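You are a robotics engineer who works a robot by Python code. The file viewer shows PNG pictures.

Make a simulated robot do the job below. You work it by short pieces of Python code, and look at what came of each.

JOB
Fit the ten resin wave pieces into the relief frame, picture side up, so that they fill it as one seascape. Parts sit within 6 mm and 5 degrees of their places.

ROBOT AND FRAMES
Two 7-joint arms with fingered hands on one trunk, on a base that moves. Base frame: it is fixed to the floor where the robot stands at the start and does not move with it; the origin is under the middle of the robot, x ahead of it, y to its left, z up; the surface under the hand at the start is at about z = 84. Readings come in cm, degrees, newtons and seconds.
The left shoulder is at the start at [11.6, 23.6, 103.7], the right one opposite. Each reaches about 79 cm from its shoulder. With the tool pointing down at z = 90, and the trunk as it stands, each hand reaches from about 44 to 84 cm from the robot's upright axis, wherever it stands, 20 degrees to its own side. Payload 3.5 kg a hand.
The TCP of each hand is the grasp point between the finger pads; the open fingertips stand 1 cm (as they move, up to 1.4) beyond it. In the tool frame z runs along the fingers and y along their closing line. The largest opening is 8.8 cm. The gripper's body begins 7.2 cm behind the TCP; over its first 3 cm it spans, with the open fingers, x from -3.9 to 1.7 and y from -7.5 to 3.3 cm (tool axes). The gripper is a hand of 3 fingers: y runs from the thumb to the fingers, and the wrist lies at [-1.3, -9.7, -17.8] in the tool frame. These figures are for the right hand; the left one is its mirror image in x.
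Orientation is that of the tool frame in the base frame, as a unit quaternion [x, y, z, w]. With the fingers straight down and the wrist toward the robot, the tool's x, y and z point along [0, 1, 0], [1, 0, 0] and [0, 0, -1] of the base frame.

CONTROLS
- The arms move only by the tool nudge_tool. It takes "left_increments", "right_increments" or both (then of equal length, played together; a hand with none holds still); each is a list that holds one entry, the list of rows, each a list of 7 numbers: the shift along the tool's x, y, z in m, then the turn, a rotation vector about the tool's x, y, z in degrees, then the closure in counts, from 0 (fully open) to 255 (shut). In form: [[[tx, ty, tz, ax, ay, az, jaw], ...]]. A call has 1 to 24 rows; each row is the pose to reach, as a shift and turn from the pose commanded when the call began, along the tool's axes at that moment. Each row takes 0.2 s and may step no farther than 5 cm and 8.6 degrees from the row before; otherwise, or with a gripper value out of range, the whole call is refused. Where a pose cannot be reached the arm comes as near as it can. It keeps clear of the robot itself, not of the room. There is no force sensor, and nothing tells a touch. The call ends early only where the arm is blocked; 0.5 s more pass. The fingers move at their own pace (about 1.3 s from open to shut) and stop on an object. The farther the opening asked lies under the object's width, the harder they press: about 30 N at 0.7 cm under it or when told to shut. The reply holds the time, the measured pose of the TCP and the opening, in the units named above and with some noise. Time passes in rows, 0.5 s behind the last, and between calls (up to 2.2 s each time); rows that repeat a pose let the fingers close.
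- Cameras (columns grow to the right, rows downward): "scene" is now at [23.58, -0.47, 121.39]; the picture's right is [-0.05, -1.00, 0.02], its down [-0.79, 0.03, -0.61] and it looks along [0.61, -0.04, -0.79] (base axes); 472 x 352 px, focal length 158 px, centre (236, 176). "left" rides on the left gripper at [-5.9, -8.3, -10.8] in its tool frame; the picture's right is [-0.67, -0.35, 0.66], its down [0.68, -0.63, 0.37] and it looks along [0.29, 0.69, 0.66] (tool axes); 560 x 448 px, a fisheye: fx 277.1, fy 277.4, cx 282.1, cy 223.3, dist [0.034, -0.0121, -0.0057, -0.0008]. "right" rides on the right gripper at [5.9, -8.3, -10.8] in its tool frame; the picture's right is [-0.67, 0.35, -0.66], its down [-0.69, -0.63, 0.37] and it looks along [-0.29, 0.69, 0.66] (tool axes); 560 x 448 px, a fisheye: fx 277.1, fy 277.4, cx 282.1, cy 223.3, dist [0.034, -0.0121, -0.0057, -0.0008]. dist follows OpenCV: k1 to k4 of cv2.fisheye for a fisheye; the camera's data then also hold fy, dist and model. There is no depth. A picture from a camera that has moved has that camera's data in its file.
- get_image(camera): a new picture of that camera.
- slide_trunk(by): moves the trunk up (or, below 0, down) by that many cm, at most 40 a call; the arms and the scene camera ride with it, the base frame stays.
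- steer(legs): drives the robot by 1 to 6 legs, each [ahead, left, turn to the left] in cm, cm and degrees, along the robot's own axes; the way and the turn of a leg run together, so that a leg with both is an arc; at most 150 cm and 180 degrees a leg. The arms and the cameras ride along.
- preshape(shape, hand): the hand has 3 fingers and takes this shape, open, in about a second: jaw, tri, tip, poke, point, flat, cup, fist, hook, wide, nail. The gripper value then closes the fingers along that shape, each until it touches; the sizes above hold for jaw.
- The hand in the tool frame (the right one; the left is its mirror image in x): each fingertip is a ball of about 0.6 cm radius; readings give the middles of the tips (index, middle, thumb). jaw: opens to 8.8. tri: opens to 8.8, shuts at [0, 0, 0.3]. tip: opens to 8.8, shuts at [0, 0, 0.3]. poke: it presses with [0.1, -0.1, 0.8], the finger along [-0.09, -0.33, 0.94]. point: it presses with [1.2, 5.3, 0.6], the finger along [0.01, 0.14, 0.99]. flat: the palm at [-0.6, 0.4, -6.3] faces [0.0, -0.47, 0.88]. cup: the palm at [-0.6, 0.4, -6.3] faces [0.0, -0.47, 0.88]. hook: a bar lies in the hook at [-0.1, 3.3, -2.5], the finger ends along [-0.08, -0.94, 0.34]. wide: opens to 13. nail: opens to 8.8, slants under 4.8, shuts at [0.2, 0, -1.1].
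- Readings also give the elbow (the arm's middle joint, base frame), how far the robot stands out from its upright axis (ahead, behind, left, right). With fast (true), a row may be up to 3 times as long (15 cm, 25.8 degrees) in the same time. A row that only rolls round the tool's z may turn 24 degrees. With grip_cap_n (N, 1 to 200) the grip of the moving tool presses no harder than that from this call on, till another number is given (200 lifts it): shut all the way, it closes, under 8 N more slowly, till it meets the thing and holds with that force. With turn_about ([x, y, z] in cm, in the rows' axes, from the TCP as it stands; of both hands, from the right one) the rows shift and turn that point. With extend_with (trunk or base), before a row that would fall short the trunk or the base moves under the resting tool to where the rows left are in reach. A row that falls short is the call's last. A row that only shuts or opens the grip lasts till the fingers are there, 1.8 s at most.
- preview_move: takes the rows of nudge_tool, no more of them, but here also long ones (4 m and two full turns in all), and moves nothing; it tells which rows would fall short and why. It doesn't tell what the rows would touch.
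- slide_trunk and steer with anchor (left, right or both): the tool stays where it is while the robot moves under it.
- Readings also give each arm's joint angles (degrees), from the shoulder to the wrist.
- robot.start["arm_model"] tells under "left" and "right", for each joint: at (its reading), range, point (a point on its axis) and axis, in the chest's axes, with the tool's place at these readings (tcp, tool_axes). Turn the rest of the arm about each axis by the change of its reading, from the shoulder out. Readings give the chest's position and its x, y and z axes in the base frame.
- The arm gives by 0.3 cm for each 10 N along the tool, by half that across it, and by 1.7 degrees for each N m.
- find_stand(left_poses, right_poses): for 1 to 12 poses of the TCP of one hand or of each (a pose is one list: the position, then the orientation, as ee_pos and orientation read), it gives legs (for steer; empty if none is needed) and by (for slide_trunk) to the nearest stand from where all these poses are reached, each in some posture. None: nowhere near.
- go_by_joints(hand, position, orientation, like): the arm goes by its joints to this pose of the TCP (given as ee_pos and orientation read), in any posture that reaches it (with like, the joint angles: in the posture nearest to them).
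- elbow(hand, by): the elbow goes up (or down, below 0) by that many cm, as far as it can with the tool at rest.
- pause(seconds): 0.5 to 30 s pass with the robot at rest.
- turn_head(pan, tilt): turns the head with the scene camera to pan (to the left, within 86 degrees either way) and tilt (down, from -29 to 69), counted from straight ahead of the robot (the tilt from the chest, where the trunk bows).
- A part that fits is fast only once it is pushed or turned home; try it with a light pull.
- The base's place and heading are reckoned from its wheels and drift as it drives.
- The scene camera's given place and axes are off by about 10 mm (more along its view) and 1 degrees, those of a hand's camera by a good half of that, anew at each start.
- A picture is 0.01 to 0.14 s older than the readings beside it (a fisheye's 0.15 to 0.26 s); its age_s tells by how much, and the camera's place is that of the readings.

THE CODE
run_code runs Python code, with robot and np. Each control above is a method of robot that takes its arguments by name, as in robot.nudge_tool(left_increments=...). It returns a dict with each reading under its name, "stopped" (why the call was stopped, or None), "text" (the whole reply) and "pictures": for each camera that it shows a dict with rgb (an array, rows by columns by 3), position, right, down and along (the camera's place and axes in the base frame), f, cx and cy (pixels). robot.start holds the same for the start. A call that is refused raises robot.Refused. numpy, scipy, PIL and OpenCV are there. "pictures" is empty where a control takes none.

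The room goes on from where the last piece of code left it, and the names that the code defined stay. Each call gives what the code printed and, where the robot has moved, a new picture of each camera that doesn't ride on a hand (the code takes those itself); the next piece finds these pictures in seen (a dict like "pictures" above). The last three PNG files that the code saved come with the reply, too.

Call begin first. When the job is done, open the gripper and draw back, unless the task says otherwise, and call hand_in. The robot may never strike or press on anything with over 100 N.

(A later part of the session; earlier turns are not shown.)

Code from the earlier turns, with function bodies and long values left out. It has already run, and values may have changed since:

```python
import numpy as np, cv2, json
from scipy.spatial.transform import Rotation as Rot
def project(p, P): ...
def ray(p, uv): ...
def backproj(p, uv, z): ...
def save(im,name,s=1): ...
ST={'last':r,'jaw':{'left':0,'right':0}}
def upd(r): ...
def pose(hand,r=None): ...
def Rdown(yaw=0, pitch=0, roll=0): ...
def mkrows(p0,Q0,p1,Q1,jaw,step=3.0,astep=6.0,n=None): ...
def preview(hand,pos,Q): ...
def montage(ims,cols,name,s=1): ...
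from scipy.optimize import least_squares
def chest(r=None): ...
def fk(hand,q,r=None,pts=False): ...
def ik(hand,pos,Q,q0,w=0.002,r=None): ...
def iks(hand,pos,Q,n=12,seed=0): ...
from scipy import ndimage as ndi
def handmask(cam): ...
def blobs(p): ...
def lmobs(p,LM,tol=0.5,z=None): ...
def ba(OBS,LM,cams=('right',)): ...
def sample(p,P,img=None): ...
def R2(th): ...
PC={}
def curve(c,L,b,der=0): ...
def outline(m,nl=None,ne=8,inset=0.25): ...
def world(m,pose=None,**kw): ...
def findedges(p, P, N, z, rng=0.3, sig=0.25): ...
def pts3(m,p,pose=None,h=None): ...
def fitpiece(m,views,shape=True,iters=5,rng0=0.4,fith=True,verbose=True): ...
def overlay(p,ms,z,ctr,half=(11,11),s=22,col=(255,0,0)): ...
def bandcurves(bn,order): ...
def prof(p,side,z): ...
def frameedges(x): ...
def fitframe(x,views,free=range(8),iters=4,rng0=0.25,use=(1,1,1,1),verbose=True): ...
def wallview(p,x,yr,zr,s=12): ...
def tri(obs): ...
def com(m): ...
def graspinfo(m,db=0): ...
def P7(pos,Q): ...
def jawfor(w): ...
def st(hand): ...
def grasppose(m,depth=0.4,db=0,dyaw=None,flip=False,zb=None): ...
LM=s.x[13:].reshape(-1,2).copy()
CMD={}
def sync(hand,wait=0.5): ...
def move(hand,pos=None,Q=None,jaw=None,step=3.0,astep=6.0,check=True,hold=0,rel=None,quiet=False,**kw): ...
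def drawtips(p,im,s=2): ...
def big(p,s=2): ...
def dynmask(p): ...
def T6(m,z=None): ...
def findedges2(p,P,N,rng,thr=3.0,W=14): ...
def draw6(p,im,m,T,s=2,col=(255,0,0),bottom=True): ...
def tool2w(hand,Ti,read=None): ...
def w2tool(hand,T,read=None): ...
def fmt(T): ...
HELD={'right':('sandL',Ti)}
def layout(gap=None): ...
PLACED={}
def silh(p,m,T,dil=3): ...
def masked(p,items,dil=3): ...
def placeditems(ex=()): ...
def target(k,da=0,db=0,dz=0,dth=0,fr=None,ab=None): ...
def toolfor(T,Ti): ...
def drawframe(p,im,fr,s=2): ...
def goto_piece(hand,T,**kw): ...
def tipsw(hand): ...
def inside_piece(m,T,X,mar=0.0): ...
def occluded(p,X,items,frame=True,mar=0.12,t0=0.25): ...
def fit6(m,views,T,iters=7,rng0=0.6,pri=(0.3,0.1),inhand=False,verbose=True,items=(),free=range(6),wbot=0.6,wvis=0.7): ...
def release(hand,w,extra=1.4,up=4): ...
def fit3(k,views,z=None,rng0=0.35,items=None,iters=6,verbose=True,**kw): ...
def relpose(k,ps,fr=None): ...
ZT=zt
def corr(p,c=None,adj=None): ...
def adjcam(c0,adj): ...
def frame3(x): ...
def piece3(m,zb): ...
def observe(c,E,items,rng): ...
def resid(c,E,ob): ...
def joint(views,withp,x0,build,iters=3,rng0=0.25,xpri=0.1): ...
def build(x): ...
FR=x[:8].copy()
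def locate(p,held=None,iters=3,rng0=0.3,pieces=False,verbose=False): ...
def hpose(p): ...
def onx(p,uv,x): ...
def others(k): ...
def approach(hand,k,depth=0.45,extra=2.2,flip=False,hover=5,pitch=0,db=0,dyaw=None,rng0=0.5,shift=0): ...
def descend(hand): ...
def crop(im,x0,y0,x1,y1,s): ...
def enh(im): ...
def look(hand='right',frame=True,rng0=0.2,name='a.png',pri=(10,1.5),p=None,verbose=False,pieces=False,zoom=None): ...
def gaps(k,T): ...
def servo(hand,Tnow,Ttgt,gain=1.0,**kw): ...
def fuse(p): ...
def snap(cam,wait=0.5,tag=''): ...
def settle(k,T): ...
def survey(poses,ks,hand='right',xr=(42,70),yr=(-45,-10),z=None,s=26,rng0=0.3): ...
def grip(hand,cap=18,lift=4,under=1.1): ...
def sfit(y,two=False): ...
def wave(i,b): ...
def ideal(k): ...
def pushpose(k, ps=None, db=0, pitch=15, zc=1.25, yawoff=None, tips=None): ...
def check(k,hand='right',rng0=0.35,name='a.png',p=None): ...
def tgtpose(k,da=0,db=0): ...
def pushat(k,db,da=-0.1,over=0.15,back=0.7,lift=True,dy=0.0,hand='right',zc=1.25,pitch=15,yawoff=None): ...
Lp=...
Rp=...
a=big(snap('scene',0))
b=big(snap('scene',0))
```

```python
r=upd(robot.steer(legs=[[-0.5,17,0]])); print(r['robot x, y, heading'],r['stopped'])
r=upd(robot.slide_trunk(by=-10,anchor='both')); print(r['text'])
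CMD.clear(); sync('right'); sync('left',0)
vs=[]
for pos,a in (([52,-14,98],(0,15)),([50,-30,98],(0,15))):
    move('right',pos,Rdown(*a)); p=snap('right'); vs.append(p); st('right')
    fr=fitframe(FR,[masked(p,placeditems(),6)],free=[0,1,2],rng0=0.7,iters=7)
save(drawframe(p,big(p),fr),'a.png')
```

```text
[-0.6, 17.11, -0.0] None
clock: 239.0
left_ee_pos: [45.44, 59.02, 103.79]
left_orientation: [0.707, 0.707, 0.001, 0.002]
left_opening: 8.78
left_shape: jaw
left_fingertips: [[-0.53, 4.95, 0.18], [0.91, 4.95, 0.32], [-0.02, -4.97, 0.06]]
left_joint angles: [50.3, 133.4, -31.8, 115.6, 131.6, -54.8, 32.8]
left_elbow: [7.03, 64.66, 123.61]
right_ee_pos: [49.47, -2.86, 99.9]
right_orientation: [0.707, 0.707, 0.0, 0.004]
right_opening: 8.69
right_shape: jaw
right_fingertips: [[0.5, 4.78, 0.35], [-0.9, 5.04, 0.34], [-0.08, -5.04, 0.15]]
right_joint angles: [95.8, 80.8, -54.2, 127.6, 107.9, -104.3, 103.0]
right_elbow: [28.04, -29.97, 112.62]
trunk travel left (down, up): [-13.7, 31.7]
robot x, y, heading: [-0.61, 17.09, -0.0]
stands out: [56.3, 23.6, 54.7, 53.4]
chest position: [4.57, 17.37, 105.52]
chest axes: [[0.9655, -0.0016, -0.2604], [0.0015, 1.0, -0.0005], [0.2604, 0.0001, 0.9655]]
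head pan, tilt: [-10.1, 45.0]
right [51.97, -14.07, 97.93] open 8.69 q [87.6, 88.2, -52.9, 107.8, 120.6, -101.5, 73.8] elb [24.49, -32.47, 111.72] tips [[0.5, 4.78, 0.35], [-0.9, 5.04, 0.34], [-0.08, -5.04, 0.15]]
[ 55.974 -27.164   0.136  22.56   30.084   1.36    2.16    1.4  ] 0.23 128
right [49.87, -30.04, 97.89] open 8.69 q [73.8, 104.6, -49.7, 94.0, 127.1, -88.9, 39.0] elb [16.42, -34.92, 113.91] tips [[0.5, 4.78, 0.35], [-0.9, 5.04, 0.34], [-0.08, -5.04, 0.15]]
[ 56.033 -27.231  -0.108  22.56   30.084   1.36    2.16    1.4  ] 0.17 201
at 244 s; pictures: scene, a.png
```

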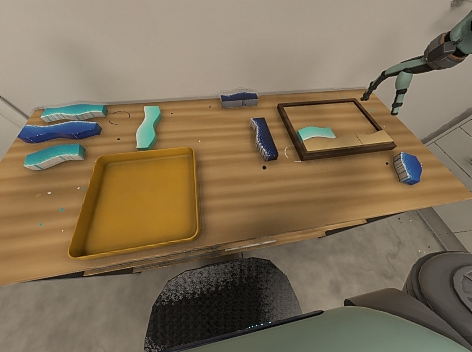

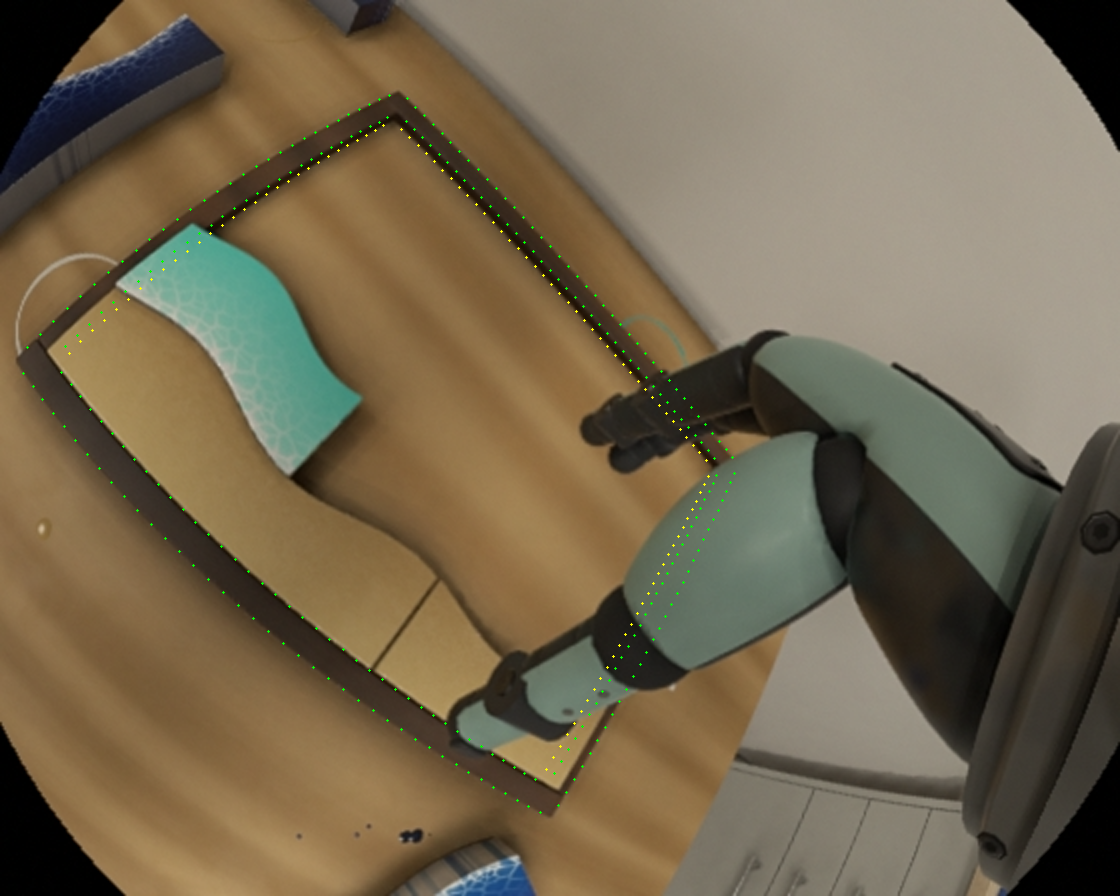

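```python
def reframe(fr,allp=True):
    global FR,LM
    d=fr[2]-FR[2]; f=lambda xy:(np.asarray(xy)-FR[:2])@R2(d).T+fr[:2]
    for k in PC:
        if allp or k in PLACED: PC[k]['pose']=np.r_[f(PC[k]['pose'][:2]),PC[k]['pose'][2]+d]
    if allp: LM=f(LM)
    FR=FR.copy(); FR[:3]=fr[:3]
move('right',[50,-40,98],Rdown(0,15)); vs.append(snap('right'))
fr=fitframe(FR,[masked(p,placeditems(),6) for p in vs],free=[0,1,2],rng0=0.6,iters=6); reframe(fr)
move('right',[50,-22,100],Rdown(0,0))
move('left',[55,45,98],Rdown(-50)); st('left')
g,yaw,w=grasppose(PC['aquaL']); print(g,yaw,w)
move('left',g+[0,0,9],Rdown(yaw)); st('left')
p=approach('left','aquaL',depth=0.6,hover=6); st('left')
mk=cv2.resize(p['mask'].astype(np.uint8),None,fx=2,fy=2)>0; b_=big(p); b_[mk]=b_[mk]*0.6; save(b_,'b.png',0.7)
```

```text
[ 56.039 -27.213   0.015  22.56   30.084   1.36    2.16    1.4  ] 0.44 538
left [54.95, 44.92, 98.07] open 8.78 q [66.0, 76.5, -23.7, 99.2, 126.5, -93.7, 15.2] elb [26.58, 66.32, 104.46] tips [[-0.53, 4.95, 0.18], [0.91, 4.95, 0.32], [-0.02, -4.97, 0.06]]
[63.027 35.288 86.   ] -101.05153550657992 3.836672041813528
move err [-0.19  0.25 -0.09] 0.38
left [62.84, 35.54, 94.91] open 8.78 q [90.5, 42.9, -35.3, 49.5, 145.8, -127.8, -26.4] elb [38.96, 50.73, 104.75] tips [[-0.53, 4.95, 0.18], [0.91, 4.95, 0.32], [-0.02, -4.97, 0.06]]
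aquaL pose [ 62.746  34.776 -95.245] d [-0.141 -0.217 -0.461]
left [62.89, 35.4, 92.0] open 6.04 q [86.7, 42.1, -34.3, 51.0, 141.9, -124.6, -29.7] elb [38.76, 51.19, 102.48] tips [[-0.51, 3.64, 0.36], [0.99, 3.62, 0.26], [0.06, -3.67, 0.16]]
at 255 s; pictures: scene, a.png, b.png
```

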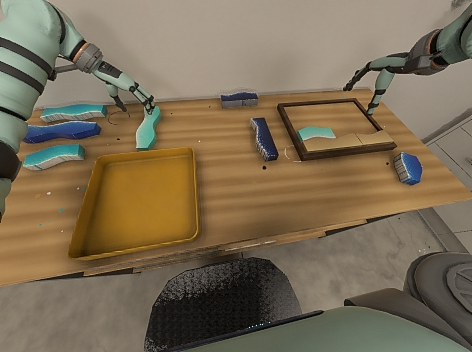

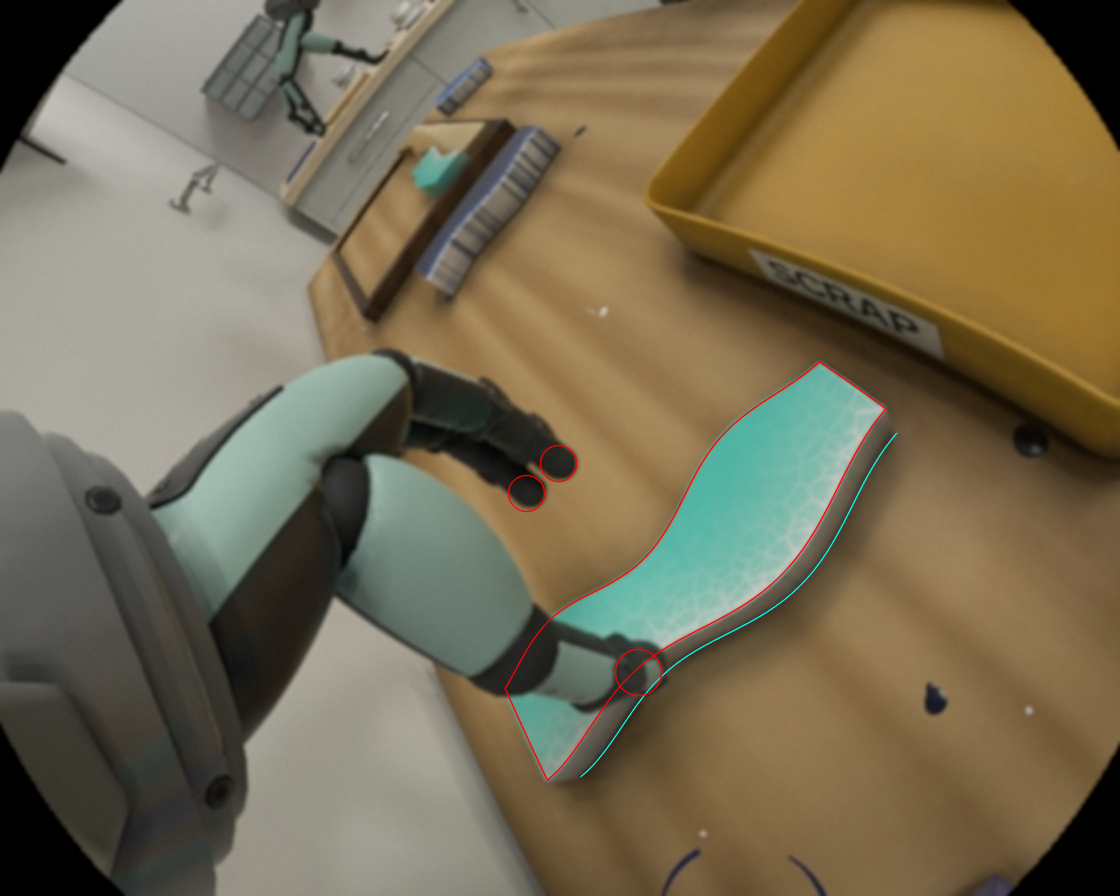

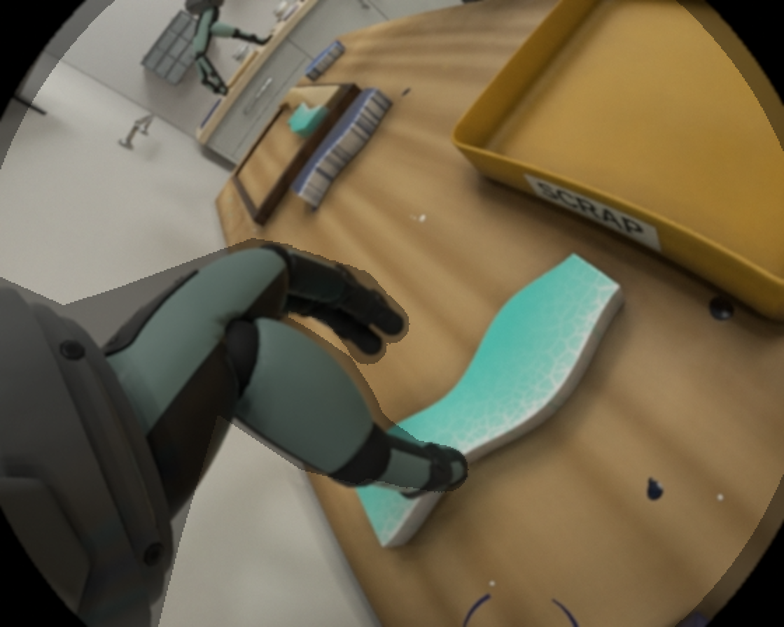

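```python
descend('left'); grip('left',lift=4)
move('left',rel=[0,0,4],step=1.5)
def Tflat(x,y,th,z=0): return np.array([x,y,ZT+z]),Rot.from_euler('z',th,degrees=True)
goto_piece('left',Tflat(61,24,-45,8),step=2,astep=4)
goto_piece('left',Tflat(61,15,0,5),step=2,astep=4)
goto_piece('left',Tflat(61,15,0,1.0),step=1)
p,T=look('left',frame=False,rng0=0.4,pri=(4,0.5)); st('left')
```

```text
move err [ 0.13  0.22 -0.18] 0.42
move err [-0.07  0.33 -0.08] 0.42
refit d [0.059 0.119 0.198] tcp err [ 0.216 -0.061 -0.03 ]
tcp err [ 0.006  0.049 -0.01 ]
move err [-0.04  0.28 -0.1 ] 0.49
closed [62.77 34.97 84.  ] zyx [-95.28   0.     0.  ] open 3.18
v80 aquaL: [62.57 34.8  88.02] zyx [-94.45  -0.27  -0.61] open 3.05 slip [-0.11  0.15  0.14] [-0.7 -0.3  0.8]
left [62.87, 35.0, 89.92] open 3.05 q [84.6, 41.1, -33.6, 51.7, 139.2, -122.5, -31.4] elb [38.65, 50.98, 101.26] tips [[-0.51, 2.29, 0.47], [0.86, 2.14, 0.36], [0.09, -2.44, 0.26]]
v81 aquaL: [61.2  15.08 84.85] zyx [ 0.04 -1.12  0.78] open 3.06 slip [-0.09  0.12  0.11] [ 0.9 -1.2 -0. ]
left [60.77, 15.4, 86.85] open 3.06 q [91.4, 30.4, -61.5, 87.3, 77.4, -100.3, 97.2] elb [40.23, 44.23, 101.73] tips [[-0.6, 2.24, 0.41], [0.86, 2.14, 0.36], [0.09, -2.44, 0.26]]
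at 273 s; pictures: scene, b.png, a.png
```

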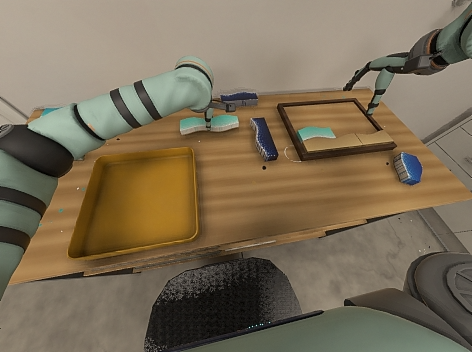

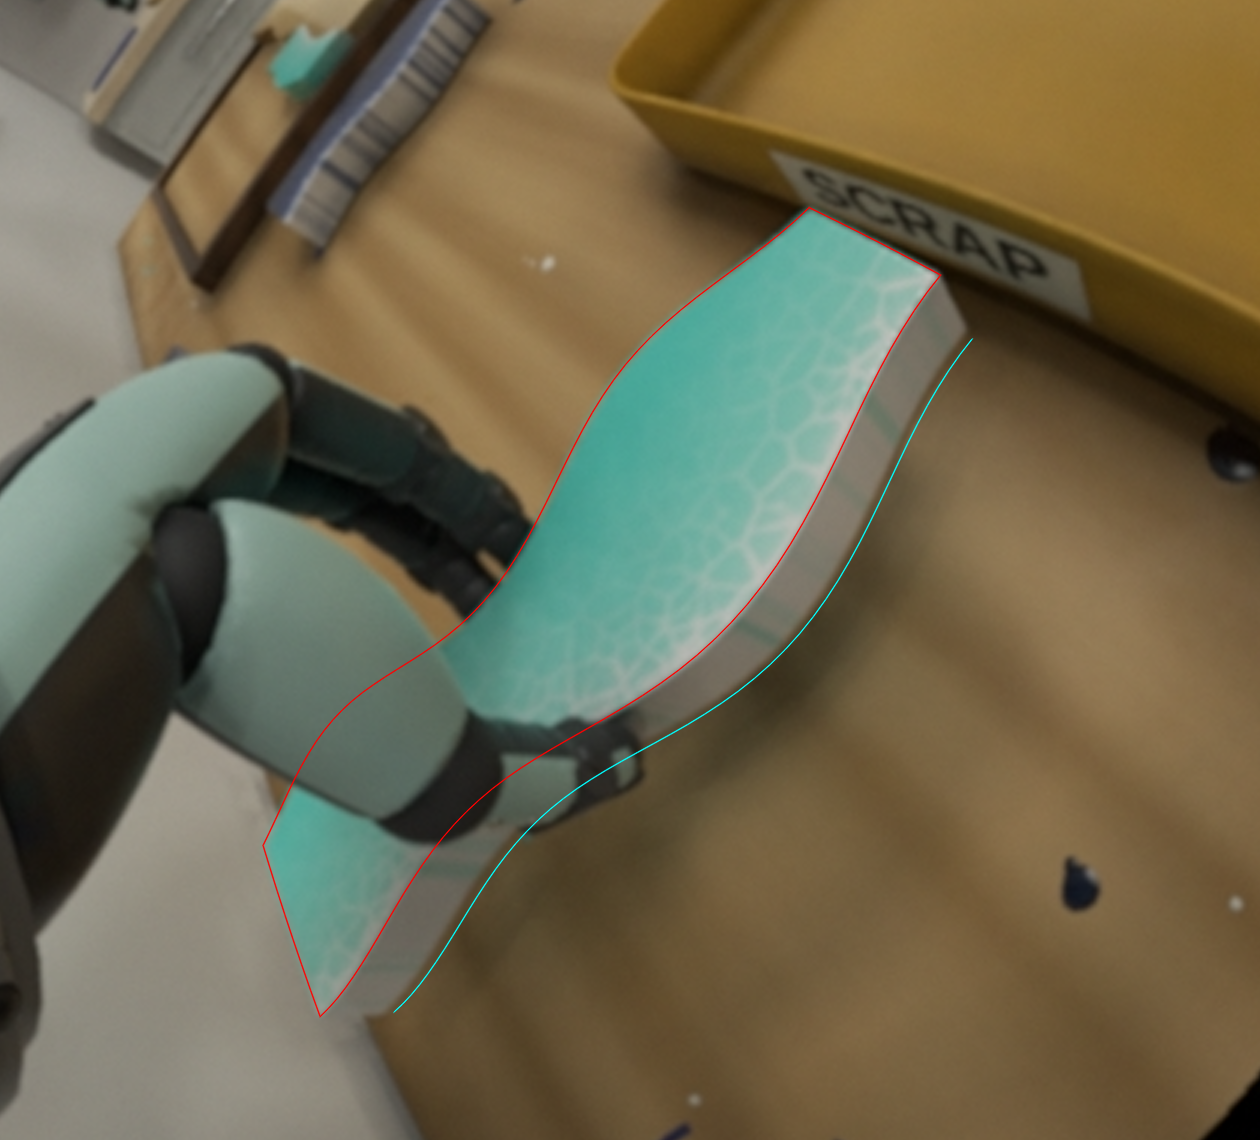

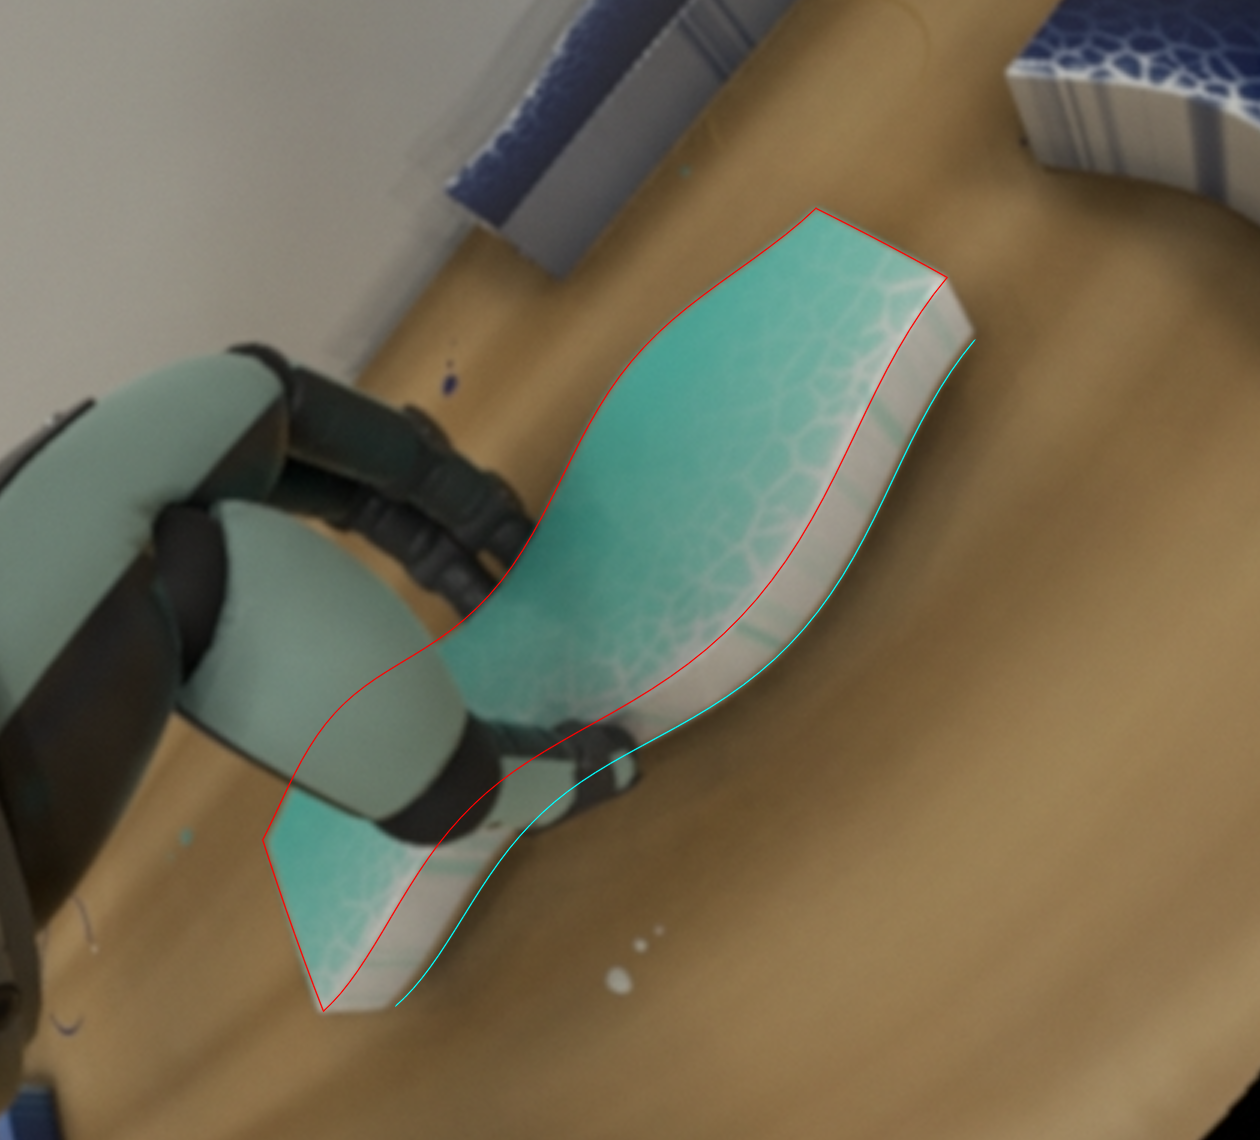

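```python
def putdown(hand,T,x,y,th,up=5,extra=1.6):
    k=HELD[hand][0]; servo(hand,T,Tflat(x,y,th,-0.05),step=0.3)
    release(hand,graspinfo(PC[k])[1],extra=extra,up=up); PC[k]['pose']=np.array([x,y,th],float)
putdown('left',T,61,15,0)
pa=snap('left'); PC['aquaL']['pose']=fit3('aquaL',[pa],rng0=0.5,items=[]); print(PC['aquaL']['pose'])
move('left',[58,40,97],Rdown(0,0),jaw=0)
LV=[]
for pos,a in (([62,60,95],(0,10)),([68,62,93],(0,5)),([54,64,95],(10,15))):
    move('left',pos,Rdown(*a)); LV.append(snap('left')); st('left')
for k in ('tealL','blueL','tealS'):
    PC[k]['pose']=fit3(k,LV,rng0=0.5,items=others(k),iters=7); print(k,PC[k]['pose'])
ims=[]
for p in LV:
    im=big(p)
    for k in ('tealL','blueL','tealS'): draw6(p,im,PC[k],T6(PC[k]))
    ims.append(im)
montage(ims,2,'a.png',0.85)
```

```text
fit6 d [-0.364  0.033  0.     0.     0.    -0.418] rms 0.46 med 0.39 n 176
[60.636 15.033 -0.418]
left [62.04, 59.97, 95.07] open 8.23 q [76.1, 77.9, -38.9, 75.5, 108.8, -96.6, 43.7] elb [27.8, 65.51, 106.4] tips [[-0.49, 4.78, 0.29], [1.04, 5.04, 0.4], [0.05, -4.98, 0.13]]
left [68.07, 62.08, 93.0] open 8.23 q [79.7, 67.7, -37.9, 56.5, 99.5, -88.4, 29.3] elb [31.72, 62.35, 104.55] tips [[-0.49, 4.78, 0.29], [1.04, 5.04, 0.4], [0.05, -4.98, 0.13]]
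move err [-0.24  0.47  0.26] 0.1
left [53.76, 64.47, 95.26] open 8.23 q [65.2, 94.4, -36.7, 88.5, 117.9, -96.2, 53.5] elb [20.63, 68.91, 109.54] tips [[-0.52, 4.8, 0.29], [0.97, 5.03, 0.42], [0.05, -4.98, 0.13]]
fit6 d [ 0.153 -0.147  0.     0.     0.    -0.82 ] rms 0.48 med 0.41 n 513
tealL [72.703 58.623 -0.451]
fit6 d [ 0.109 -0.19   0.     0.     0.    -0.188] rms 0.49 med 0.41 n 405
blueL [ 63.987  59.885 179.743]
fit6 d [ 0.106 -0.17   0.     0.     0.    -0.083] rms 0.44 med 0.34 n 218
tealS [54.466 58.513 10.658]
at 288 s; pictures: scene, a.png
```

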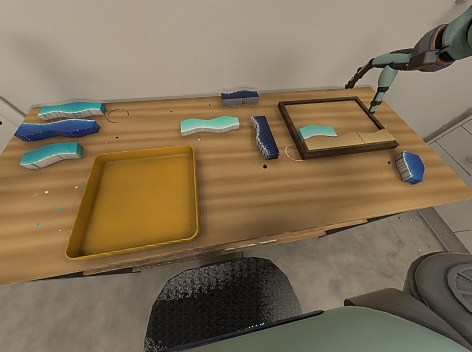

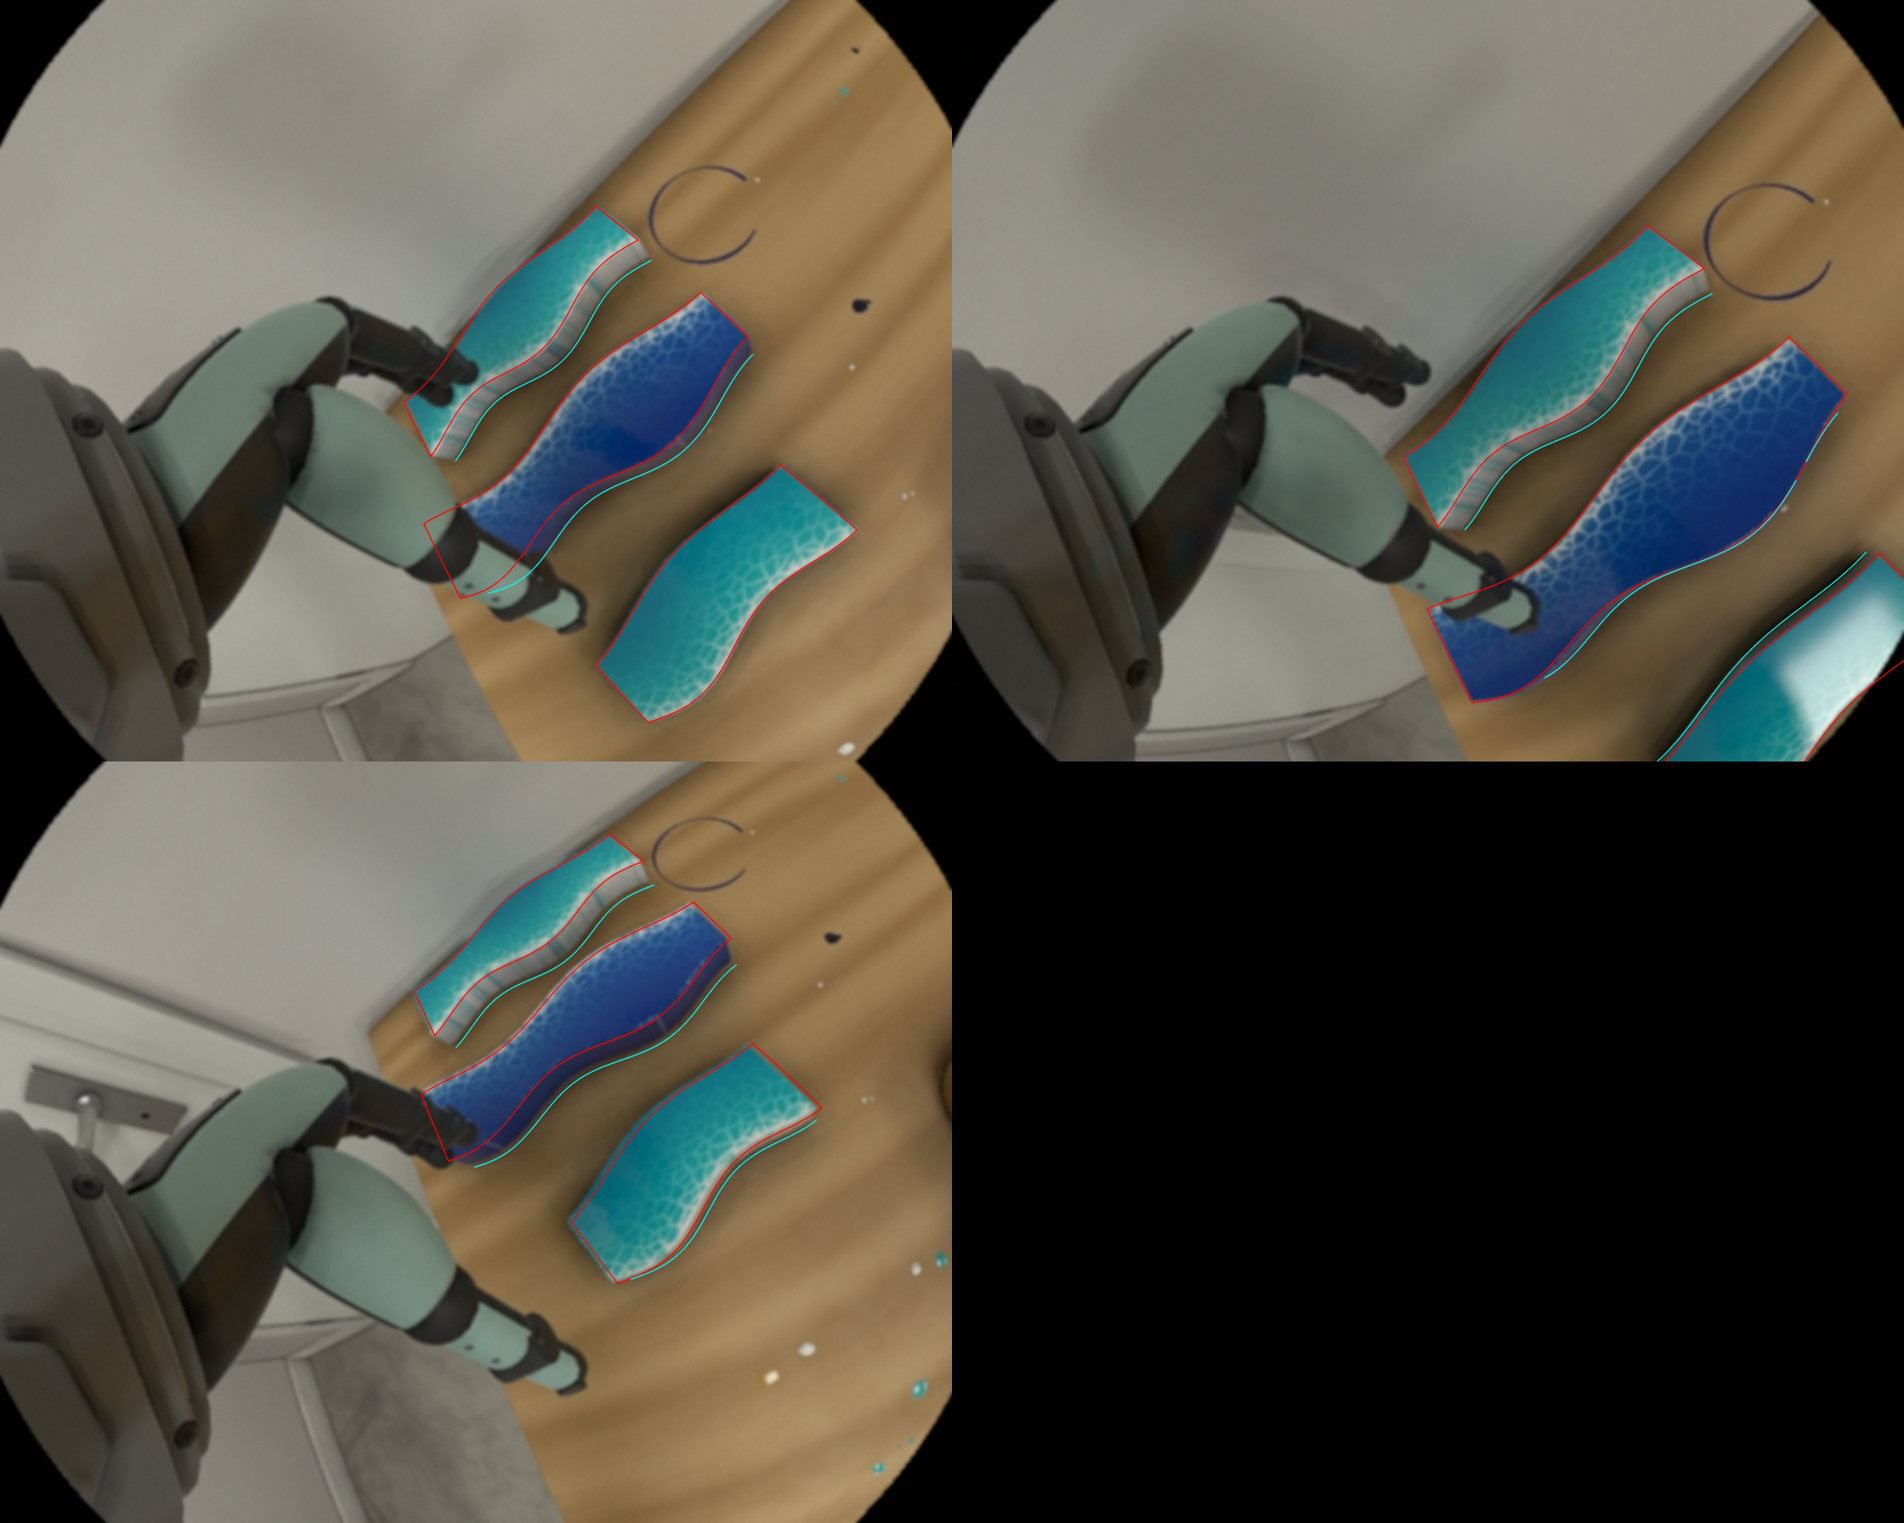

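```python
def fith(k,views,z=ZT):
    def build(x):
        m=dict(PC[k]); m['pose']=x[:3]; m['h']=x[3]; sc=x[4]/m['L']; m['L']=x[4]; m['f']=m['f']-x[5]/2; m['g']=m['g']+x[5]/2
        E=piece3(m,z); E[1]=E[1][:4]+(0.7,)
        return [],E,others(k)
    x,adj,sd=joint(views,[True]*len(views),np.r_[PC[k]['pose'],PC[k]['h'],PC[k]['L'],0],build,iters=4,rng0=0.25)
    print(k,'pose,h,L,dW',x,'sd',sd); return x
move('right',[58,0,96],Rdown(0,0)); pv=snap('right')
p1=approach('right','aquaL',depth=0.6); p2=descend('right'); st('right')
x=fith('aquaL',[pv,p1,p2])
```

```text
aquaL pose [60.632 15.043 -0.355] d [-0.004  0.009  0.063]
refit d [-0.072 -0.034  0.066] tcp err [-0.165 -0.026 -0.08 ]
tcp err [ 0.225 -0.056 -0.08 ]
right [60.03, 15.18, 85.88] open 6.35 q [94.6, 36.1, -69.5, 92.7, 81.3, -104.5, 116.1] elb [40.16, -12.14, 103.23] tips [[0.46, 3.55, 0.4], [-0.9, 3.56, 0.43], [0.0, -3.69, 0.35]]
rms 0.272 367
aquaL pose,h,L,dW [60.73  15.014 -0.38   1.758 18.915  0.076] sd [0.057 0.051 0.116 0.032 0.059 0.022]
at 297 s; pictures: scene, a.png
```

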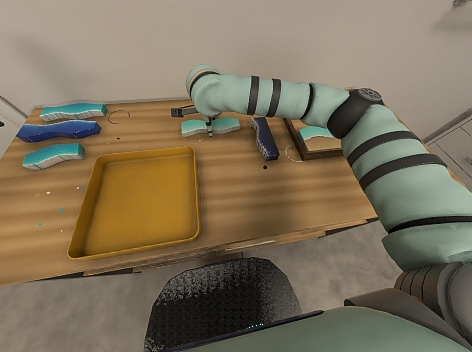

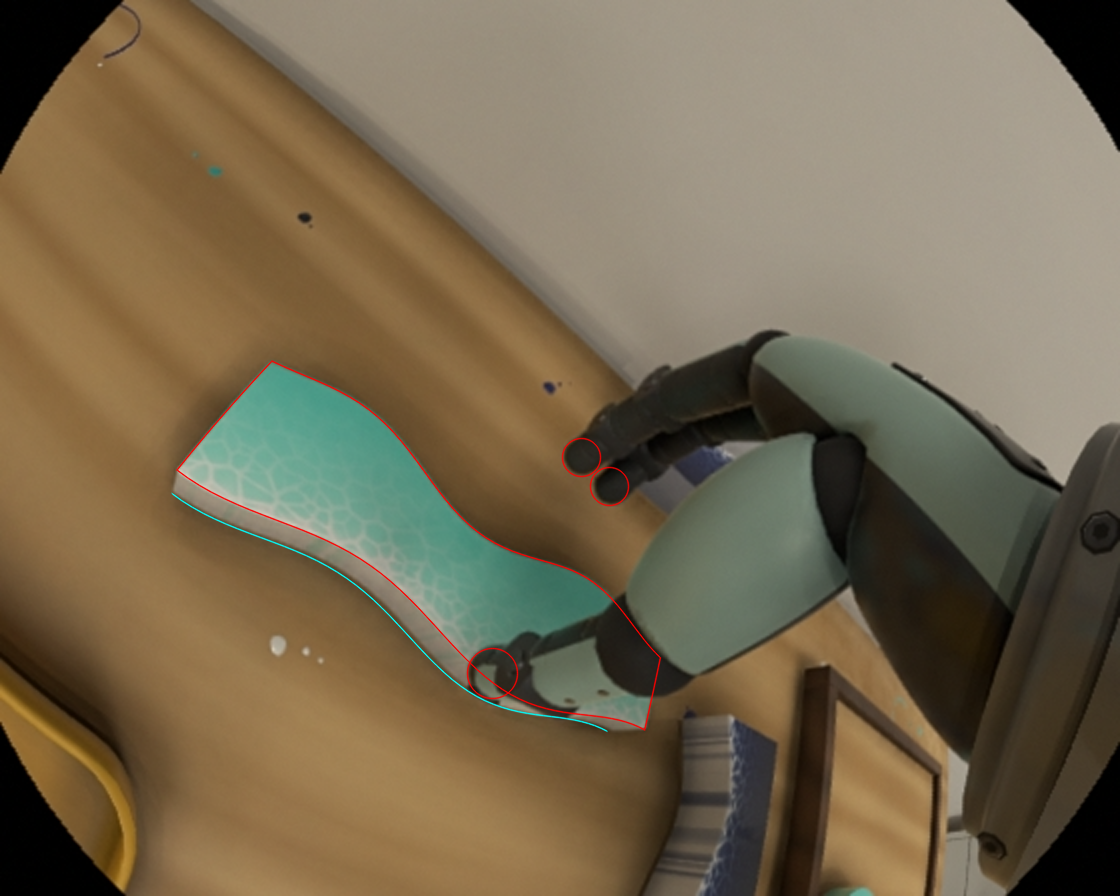

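```python
def sweep(k,views,zs,pose_=None):
    m=PC[k]; b=np.arange(-m['L']/2+0.4,m['L']/2-0.4,0.06); t=np.arange(0.3,2.0,0.06)
    B,Tt=np.meshgrid(b,t); A=curve(m['f'],m['L'],B)+Tt; XY=np.stack([A,B],-1)@R2(m['pose'][2]).T+m['pose'][:2]
    c0=corr(views[0]); P0=np.concatenate([XY,np.full(XY.shape[:2]+(1,),ZT+m['h'])],-1); uv0=project(c0,P0)
    def hp(v):
        v=v[...,0]; ok=~np.isnan(v); v=np.where(ok,v,np.nanmean(v)); return v-cv2.GaussianBlur(v,(0,0),5),ndi.binary_erosion(ok,iterations=4,border_value=1)
    i0,o0=hp(sample(c0,P0))
    for v in views[1:]:
        c=corr(v); sc=[]
        for z in zs:
            i1,o1=hp(sample(c,backproj(c0,uv0,z))); o=o0&o1
            sc.append(np.corrcoef(i0[o],i1[o])[0,1] if o.sum()>200 else np.nan)
        print(views[0]['id'],v['id'],'best z %.2f'%zs[np.nanargmax(sc)],'ncc %.2f'%np.nanmax(sc),'base',np.round(c['position']-c0['position'],1))
sweep('aquaL',[p1,pv,p2,pa],np.arange(85.4,86.6,0.02))
m=PC['aquaL']
montage([crop(big(p2,5),70,140,230,300,5),crop(draw6(p2,big(p2,5),m,T6(m),5),70,140,230,300,5),crop(big(p2,5),260,290,420,448,5),crop(draw6(p2,big(p2,5),m,T6(m),5),260,290,420,448,5)],2,'a.png')
```

```text
87 86 best z 86.26 ncc 0.91 base [ -3.  -16.1   5.3]
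87 88 best z 85.82 ncc 0.94 base [ 0.1 -0.1 -4.9]
87 82 best z 86.12 ncc 0.84 base [ -1.  -11.8   1.5]
at 297 s; pictures: a.png
```

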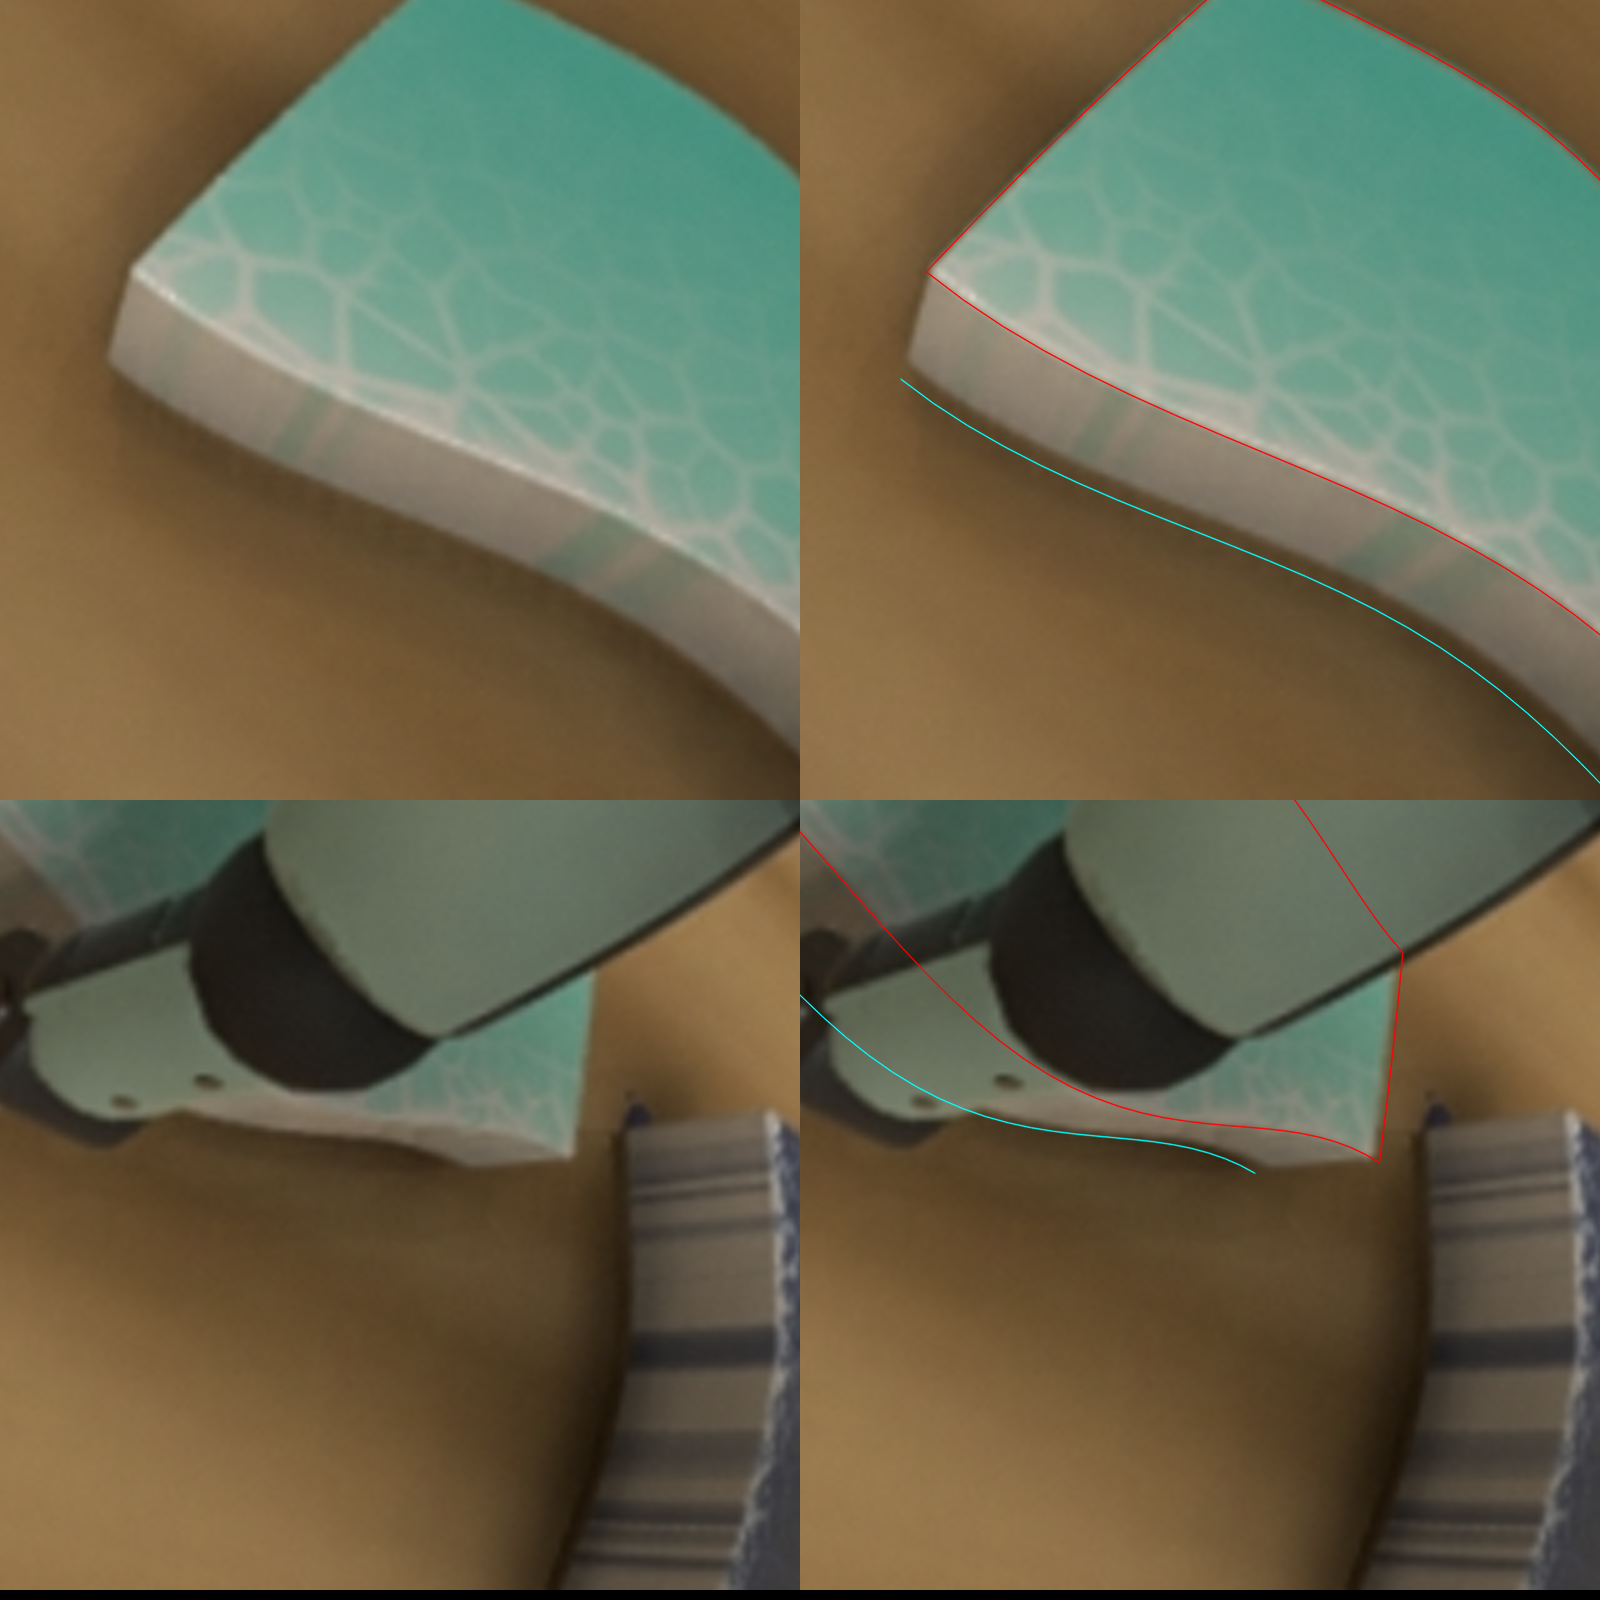

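```python
import inspect
BZ=0.22
def fit6(m,views,T,iters=7,rng0=0.6,pri=(0.3,0.1),inhand=False,verbose=True,items=(),free=range(6),wbot=0.5,wvis=0.7,bal=2.0):
    cams=[corr(v) for v in views]; P,N=outline(m,nl=int(m['L']/0.3),ne=12); n0=len(P); free=list(free)
    N3=np.c_[N,np.zeros(n0)]; top=np.c_[P,np.full(n0,m['h'])]; bot=np.c_[P,np.full(n0,BZ)]
    isend=np.abs(N[:,0])<1e-6
    def W(x,p):
        t=T[0]+x[:3]; R=T[1]*Rot.from_rotvec(np.radians(x[3:]))
        if inhand:
            hp,hQ=pose(p['cam'],p['read']); return hp+hQ.apply(t),hQ*R
        return t,R
    x=np.zeros(6); occ={}
    for it in range(iters):
        rng=max(0.12,rng0*0.7**it); ob=[]
        for p in cams:
            t,R=W(x,p); cl=R.inv().apply(p['position']-t); dd=((cl[:2]-P)*N).sum(1); sp=dd*m['h']/cl[2]
            if it in (0,3): occ[p['id']]=(occluded(p,R.apply(top)+t,items,mar=0.0),occluded(p,R.apply(bot)+t,items,mar=0.25))
            ot,obt=occ[p['id']]
            wb=np.ones(n0)
            if inhand:
                far=(P[:,1]*np.sign(cl[1])<-1.0); wb[far]=np.where(isend[far],bal*1.3,bal*0.8)
            e,n,w=findedges2(p,R.apply(top)+t,R.apply(N3),rng); ob.append((p,top,e,n,w*np.where(dd>0,(sp>0.25)*wvis,1)*~ot,wb))
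            e,n,w=findedges2(p,R.apply(bot)+t,R.apply(N3),rng); ob.append((p,bot,e,n,w*(sp>0.25)*wbot*~obt,wb))
        def f(y):
            xx=x.copy(); xx[free]=y; r=[]; ww=[]
            for p,X,e,n,w,wb in ob:
                t,R=W(xx,p); k=w>0
                if k.any(): r.append(((project(p,R.apply(X[k])+t)-e[k])*n[k]).sum(1)); ww.append(w[k]*wb[k])
            r=np.concatenate(r); c=1.0; r=np.sign(r)*c*np.sqrt(np.log1p((r/c)**2)) if it>2 else np.sign(r)*c*np.sqrt(2*(np.sqrt(1+(r/c)**2)-1))
            return np.r_[r*np.concatenate(ww),xx[:3]*pri[0],xx[3:]*pri[1]]
        s=least_squares(f,x[free]); x[free]=s.x
    t=T[0]+x[:3]; R=T[1]*Rot.from_rotvec(np.radians(x[3:]))
    if verbose: print('fit6 d',x,'rms %.2f med %.2f n %d'%(np.sqrt(np.mean(s.fun**2)),np.median(np.abs(s.fun)),len(s.fun)-6))
    return t,R
def draw6(p,im,m,T,s=2,col=(255,0,0),bottom=True):
    P,N=outline(m,nl=50,inset=0); c=corr(p); cl=T[1].inv().apply(c['position']-T[0]); vis=((cl[:2]-P)*N).sum(1)>0
    uv=(project(c,T[1].apply(np.c_[P,np.full(len(P),m['h'])])+T[0])+.5)*s-.5
    if uv.min()>-2000: cv2.polylines(im,[np.round(uv*16).astype(np.int32)],True,col,1,cv2.LINE_AA,4)
    if bottom:
        uv=(project(c,T[1].apply(np.c_[P,np.full(len(P),BZ)])+T[0])+.5)*s-.5
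        for i in range(len(P)-1):
            if vis[i] and vis[i+1] and uv[i:i+2].min()>-2000: cv2.line(im,tuple(np.round(uv[i]*16).astype(int)),tuple(np.round(uv[i+1]*16).astype(int)),(0,255,255),1,cv2.LINE_AA,4)
    return im
move('right',rel=[0.15,0,0])
grip('right')
move('right',rel=[0,0,3.5],step=1.5)
goto_piece('right',target('aquaL',2.0,-0.2,6),step=2.5,astep=5); st('right')
goto_piece('right',target('aquaL',2.0,-0.2,2.6),step=1.2)
p,T=look(pri=(5,0.7),rng0=0.3)
```

```text
closed [60.47 14.9  84.  ] zyx [-2.78  0.    0.  ] open 3.07
v90 aquaL: [60.38 14.93 87.9 ] zyx [-1.96  0.73 -0.12] open 3.08 slip [-0.05 -0.02 -0.01] [-0.1  0.7  0.8]
right [60.35, 15.31, 89.75] open 3.08 q [98.5, 37.2, -67.8, 92.6, 86.8, -107.7, 115.9] elb [40.43, -11.92, 105.96] tips [[0.49, 1.93, 0.29], [-0.98, 2.24, 0.33], [0.03, -2.48, 0.13]]
right [53.46, -32.82, 93.28] open 3.08 q [60.0, 108.8, -49.6, 97.7, 109.9, -54.3, 33.8] elb [14.49, -34.84, 113.74] tips [[0.49, 1.93, 0.29], [-1.01, 2.18, 0.31], [0.03, -2.48, 0.13]]
v91 aquaL: piece-LAY [ 2.   -0.17] z 2.46 yaw 0.62 pitch -0.66 roll -0.62 | adj [ 0.01  0.01 -0.06 -0.09  0.11  0.11] tcp-cmd [-0.02  0.16 -0.05] open 3.15 tipz [4.13 4.14 4.14] slip [-0.13  0.03  0.08] [-0.7 -0.9  0.8]
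    gaps {'right': -0.09, 'aquaS': 0.26}
at 310 s; pictures: scene, b.png, a.png
```

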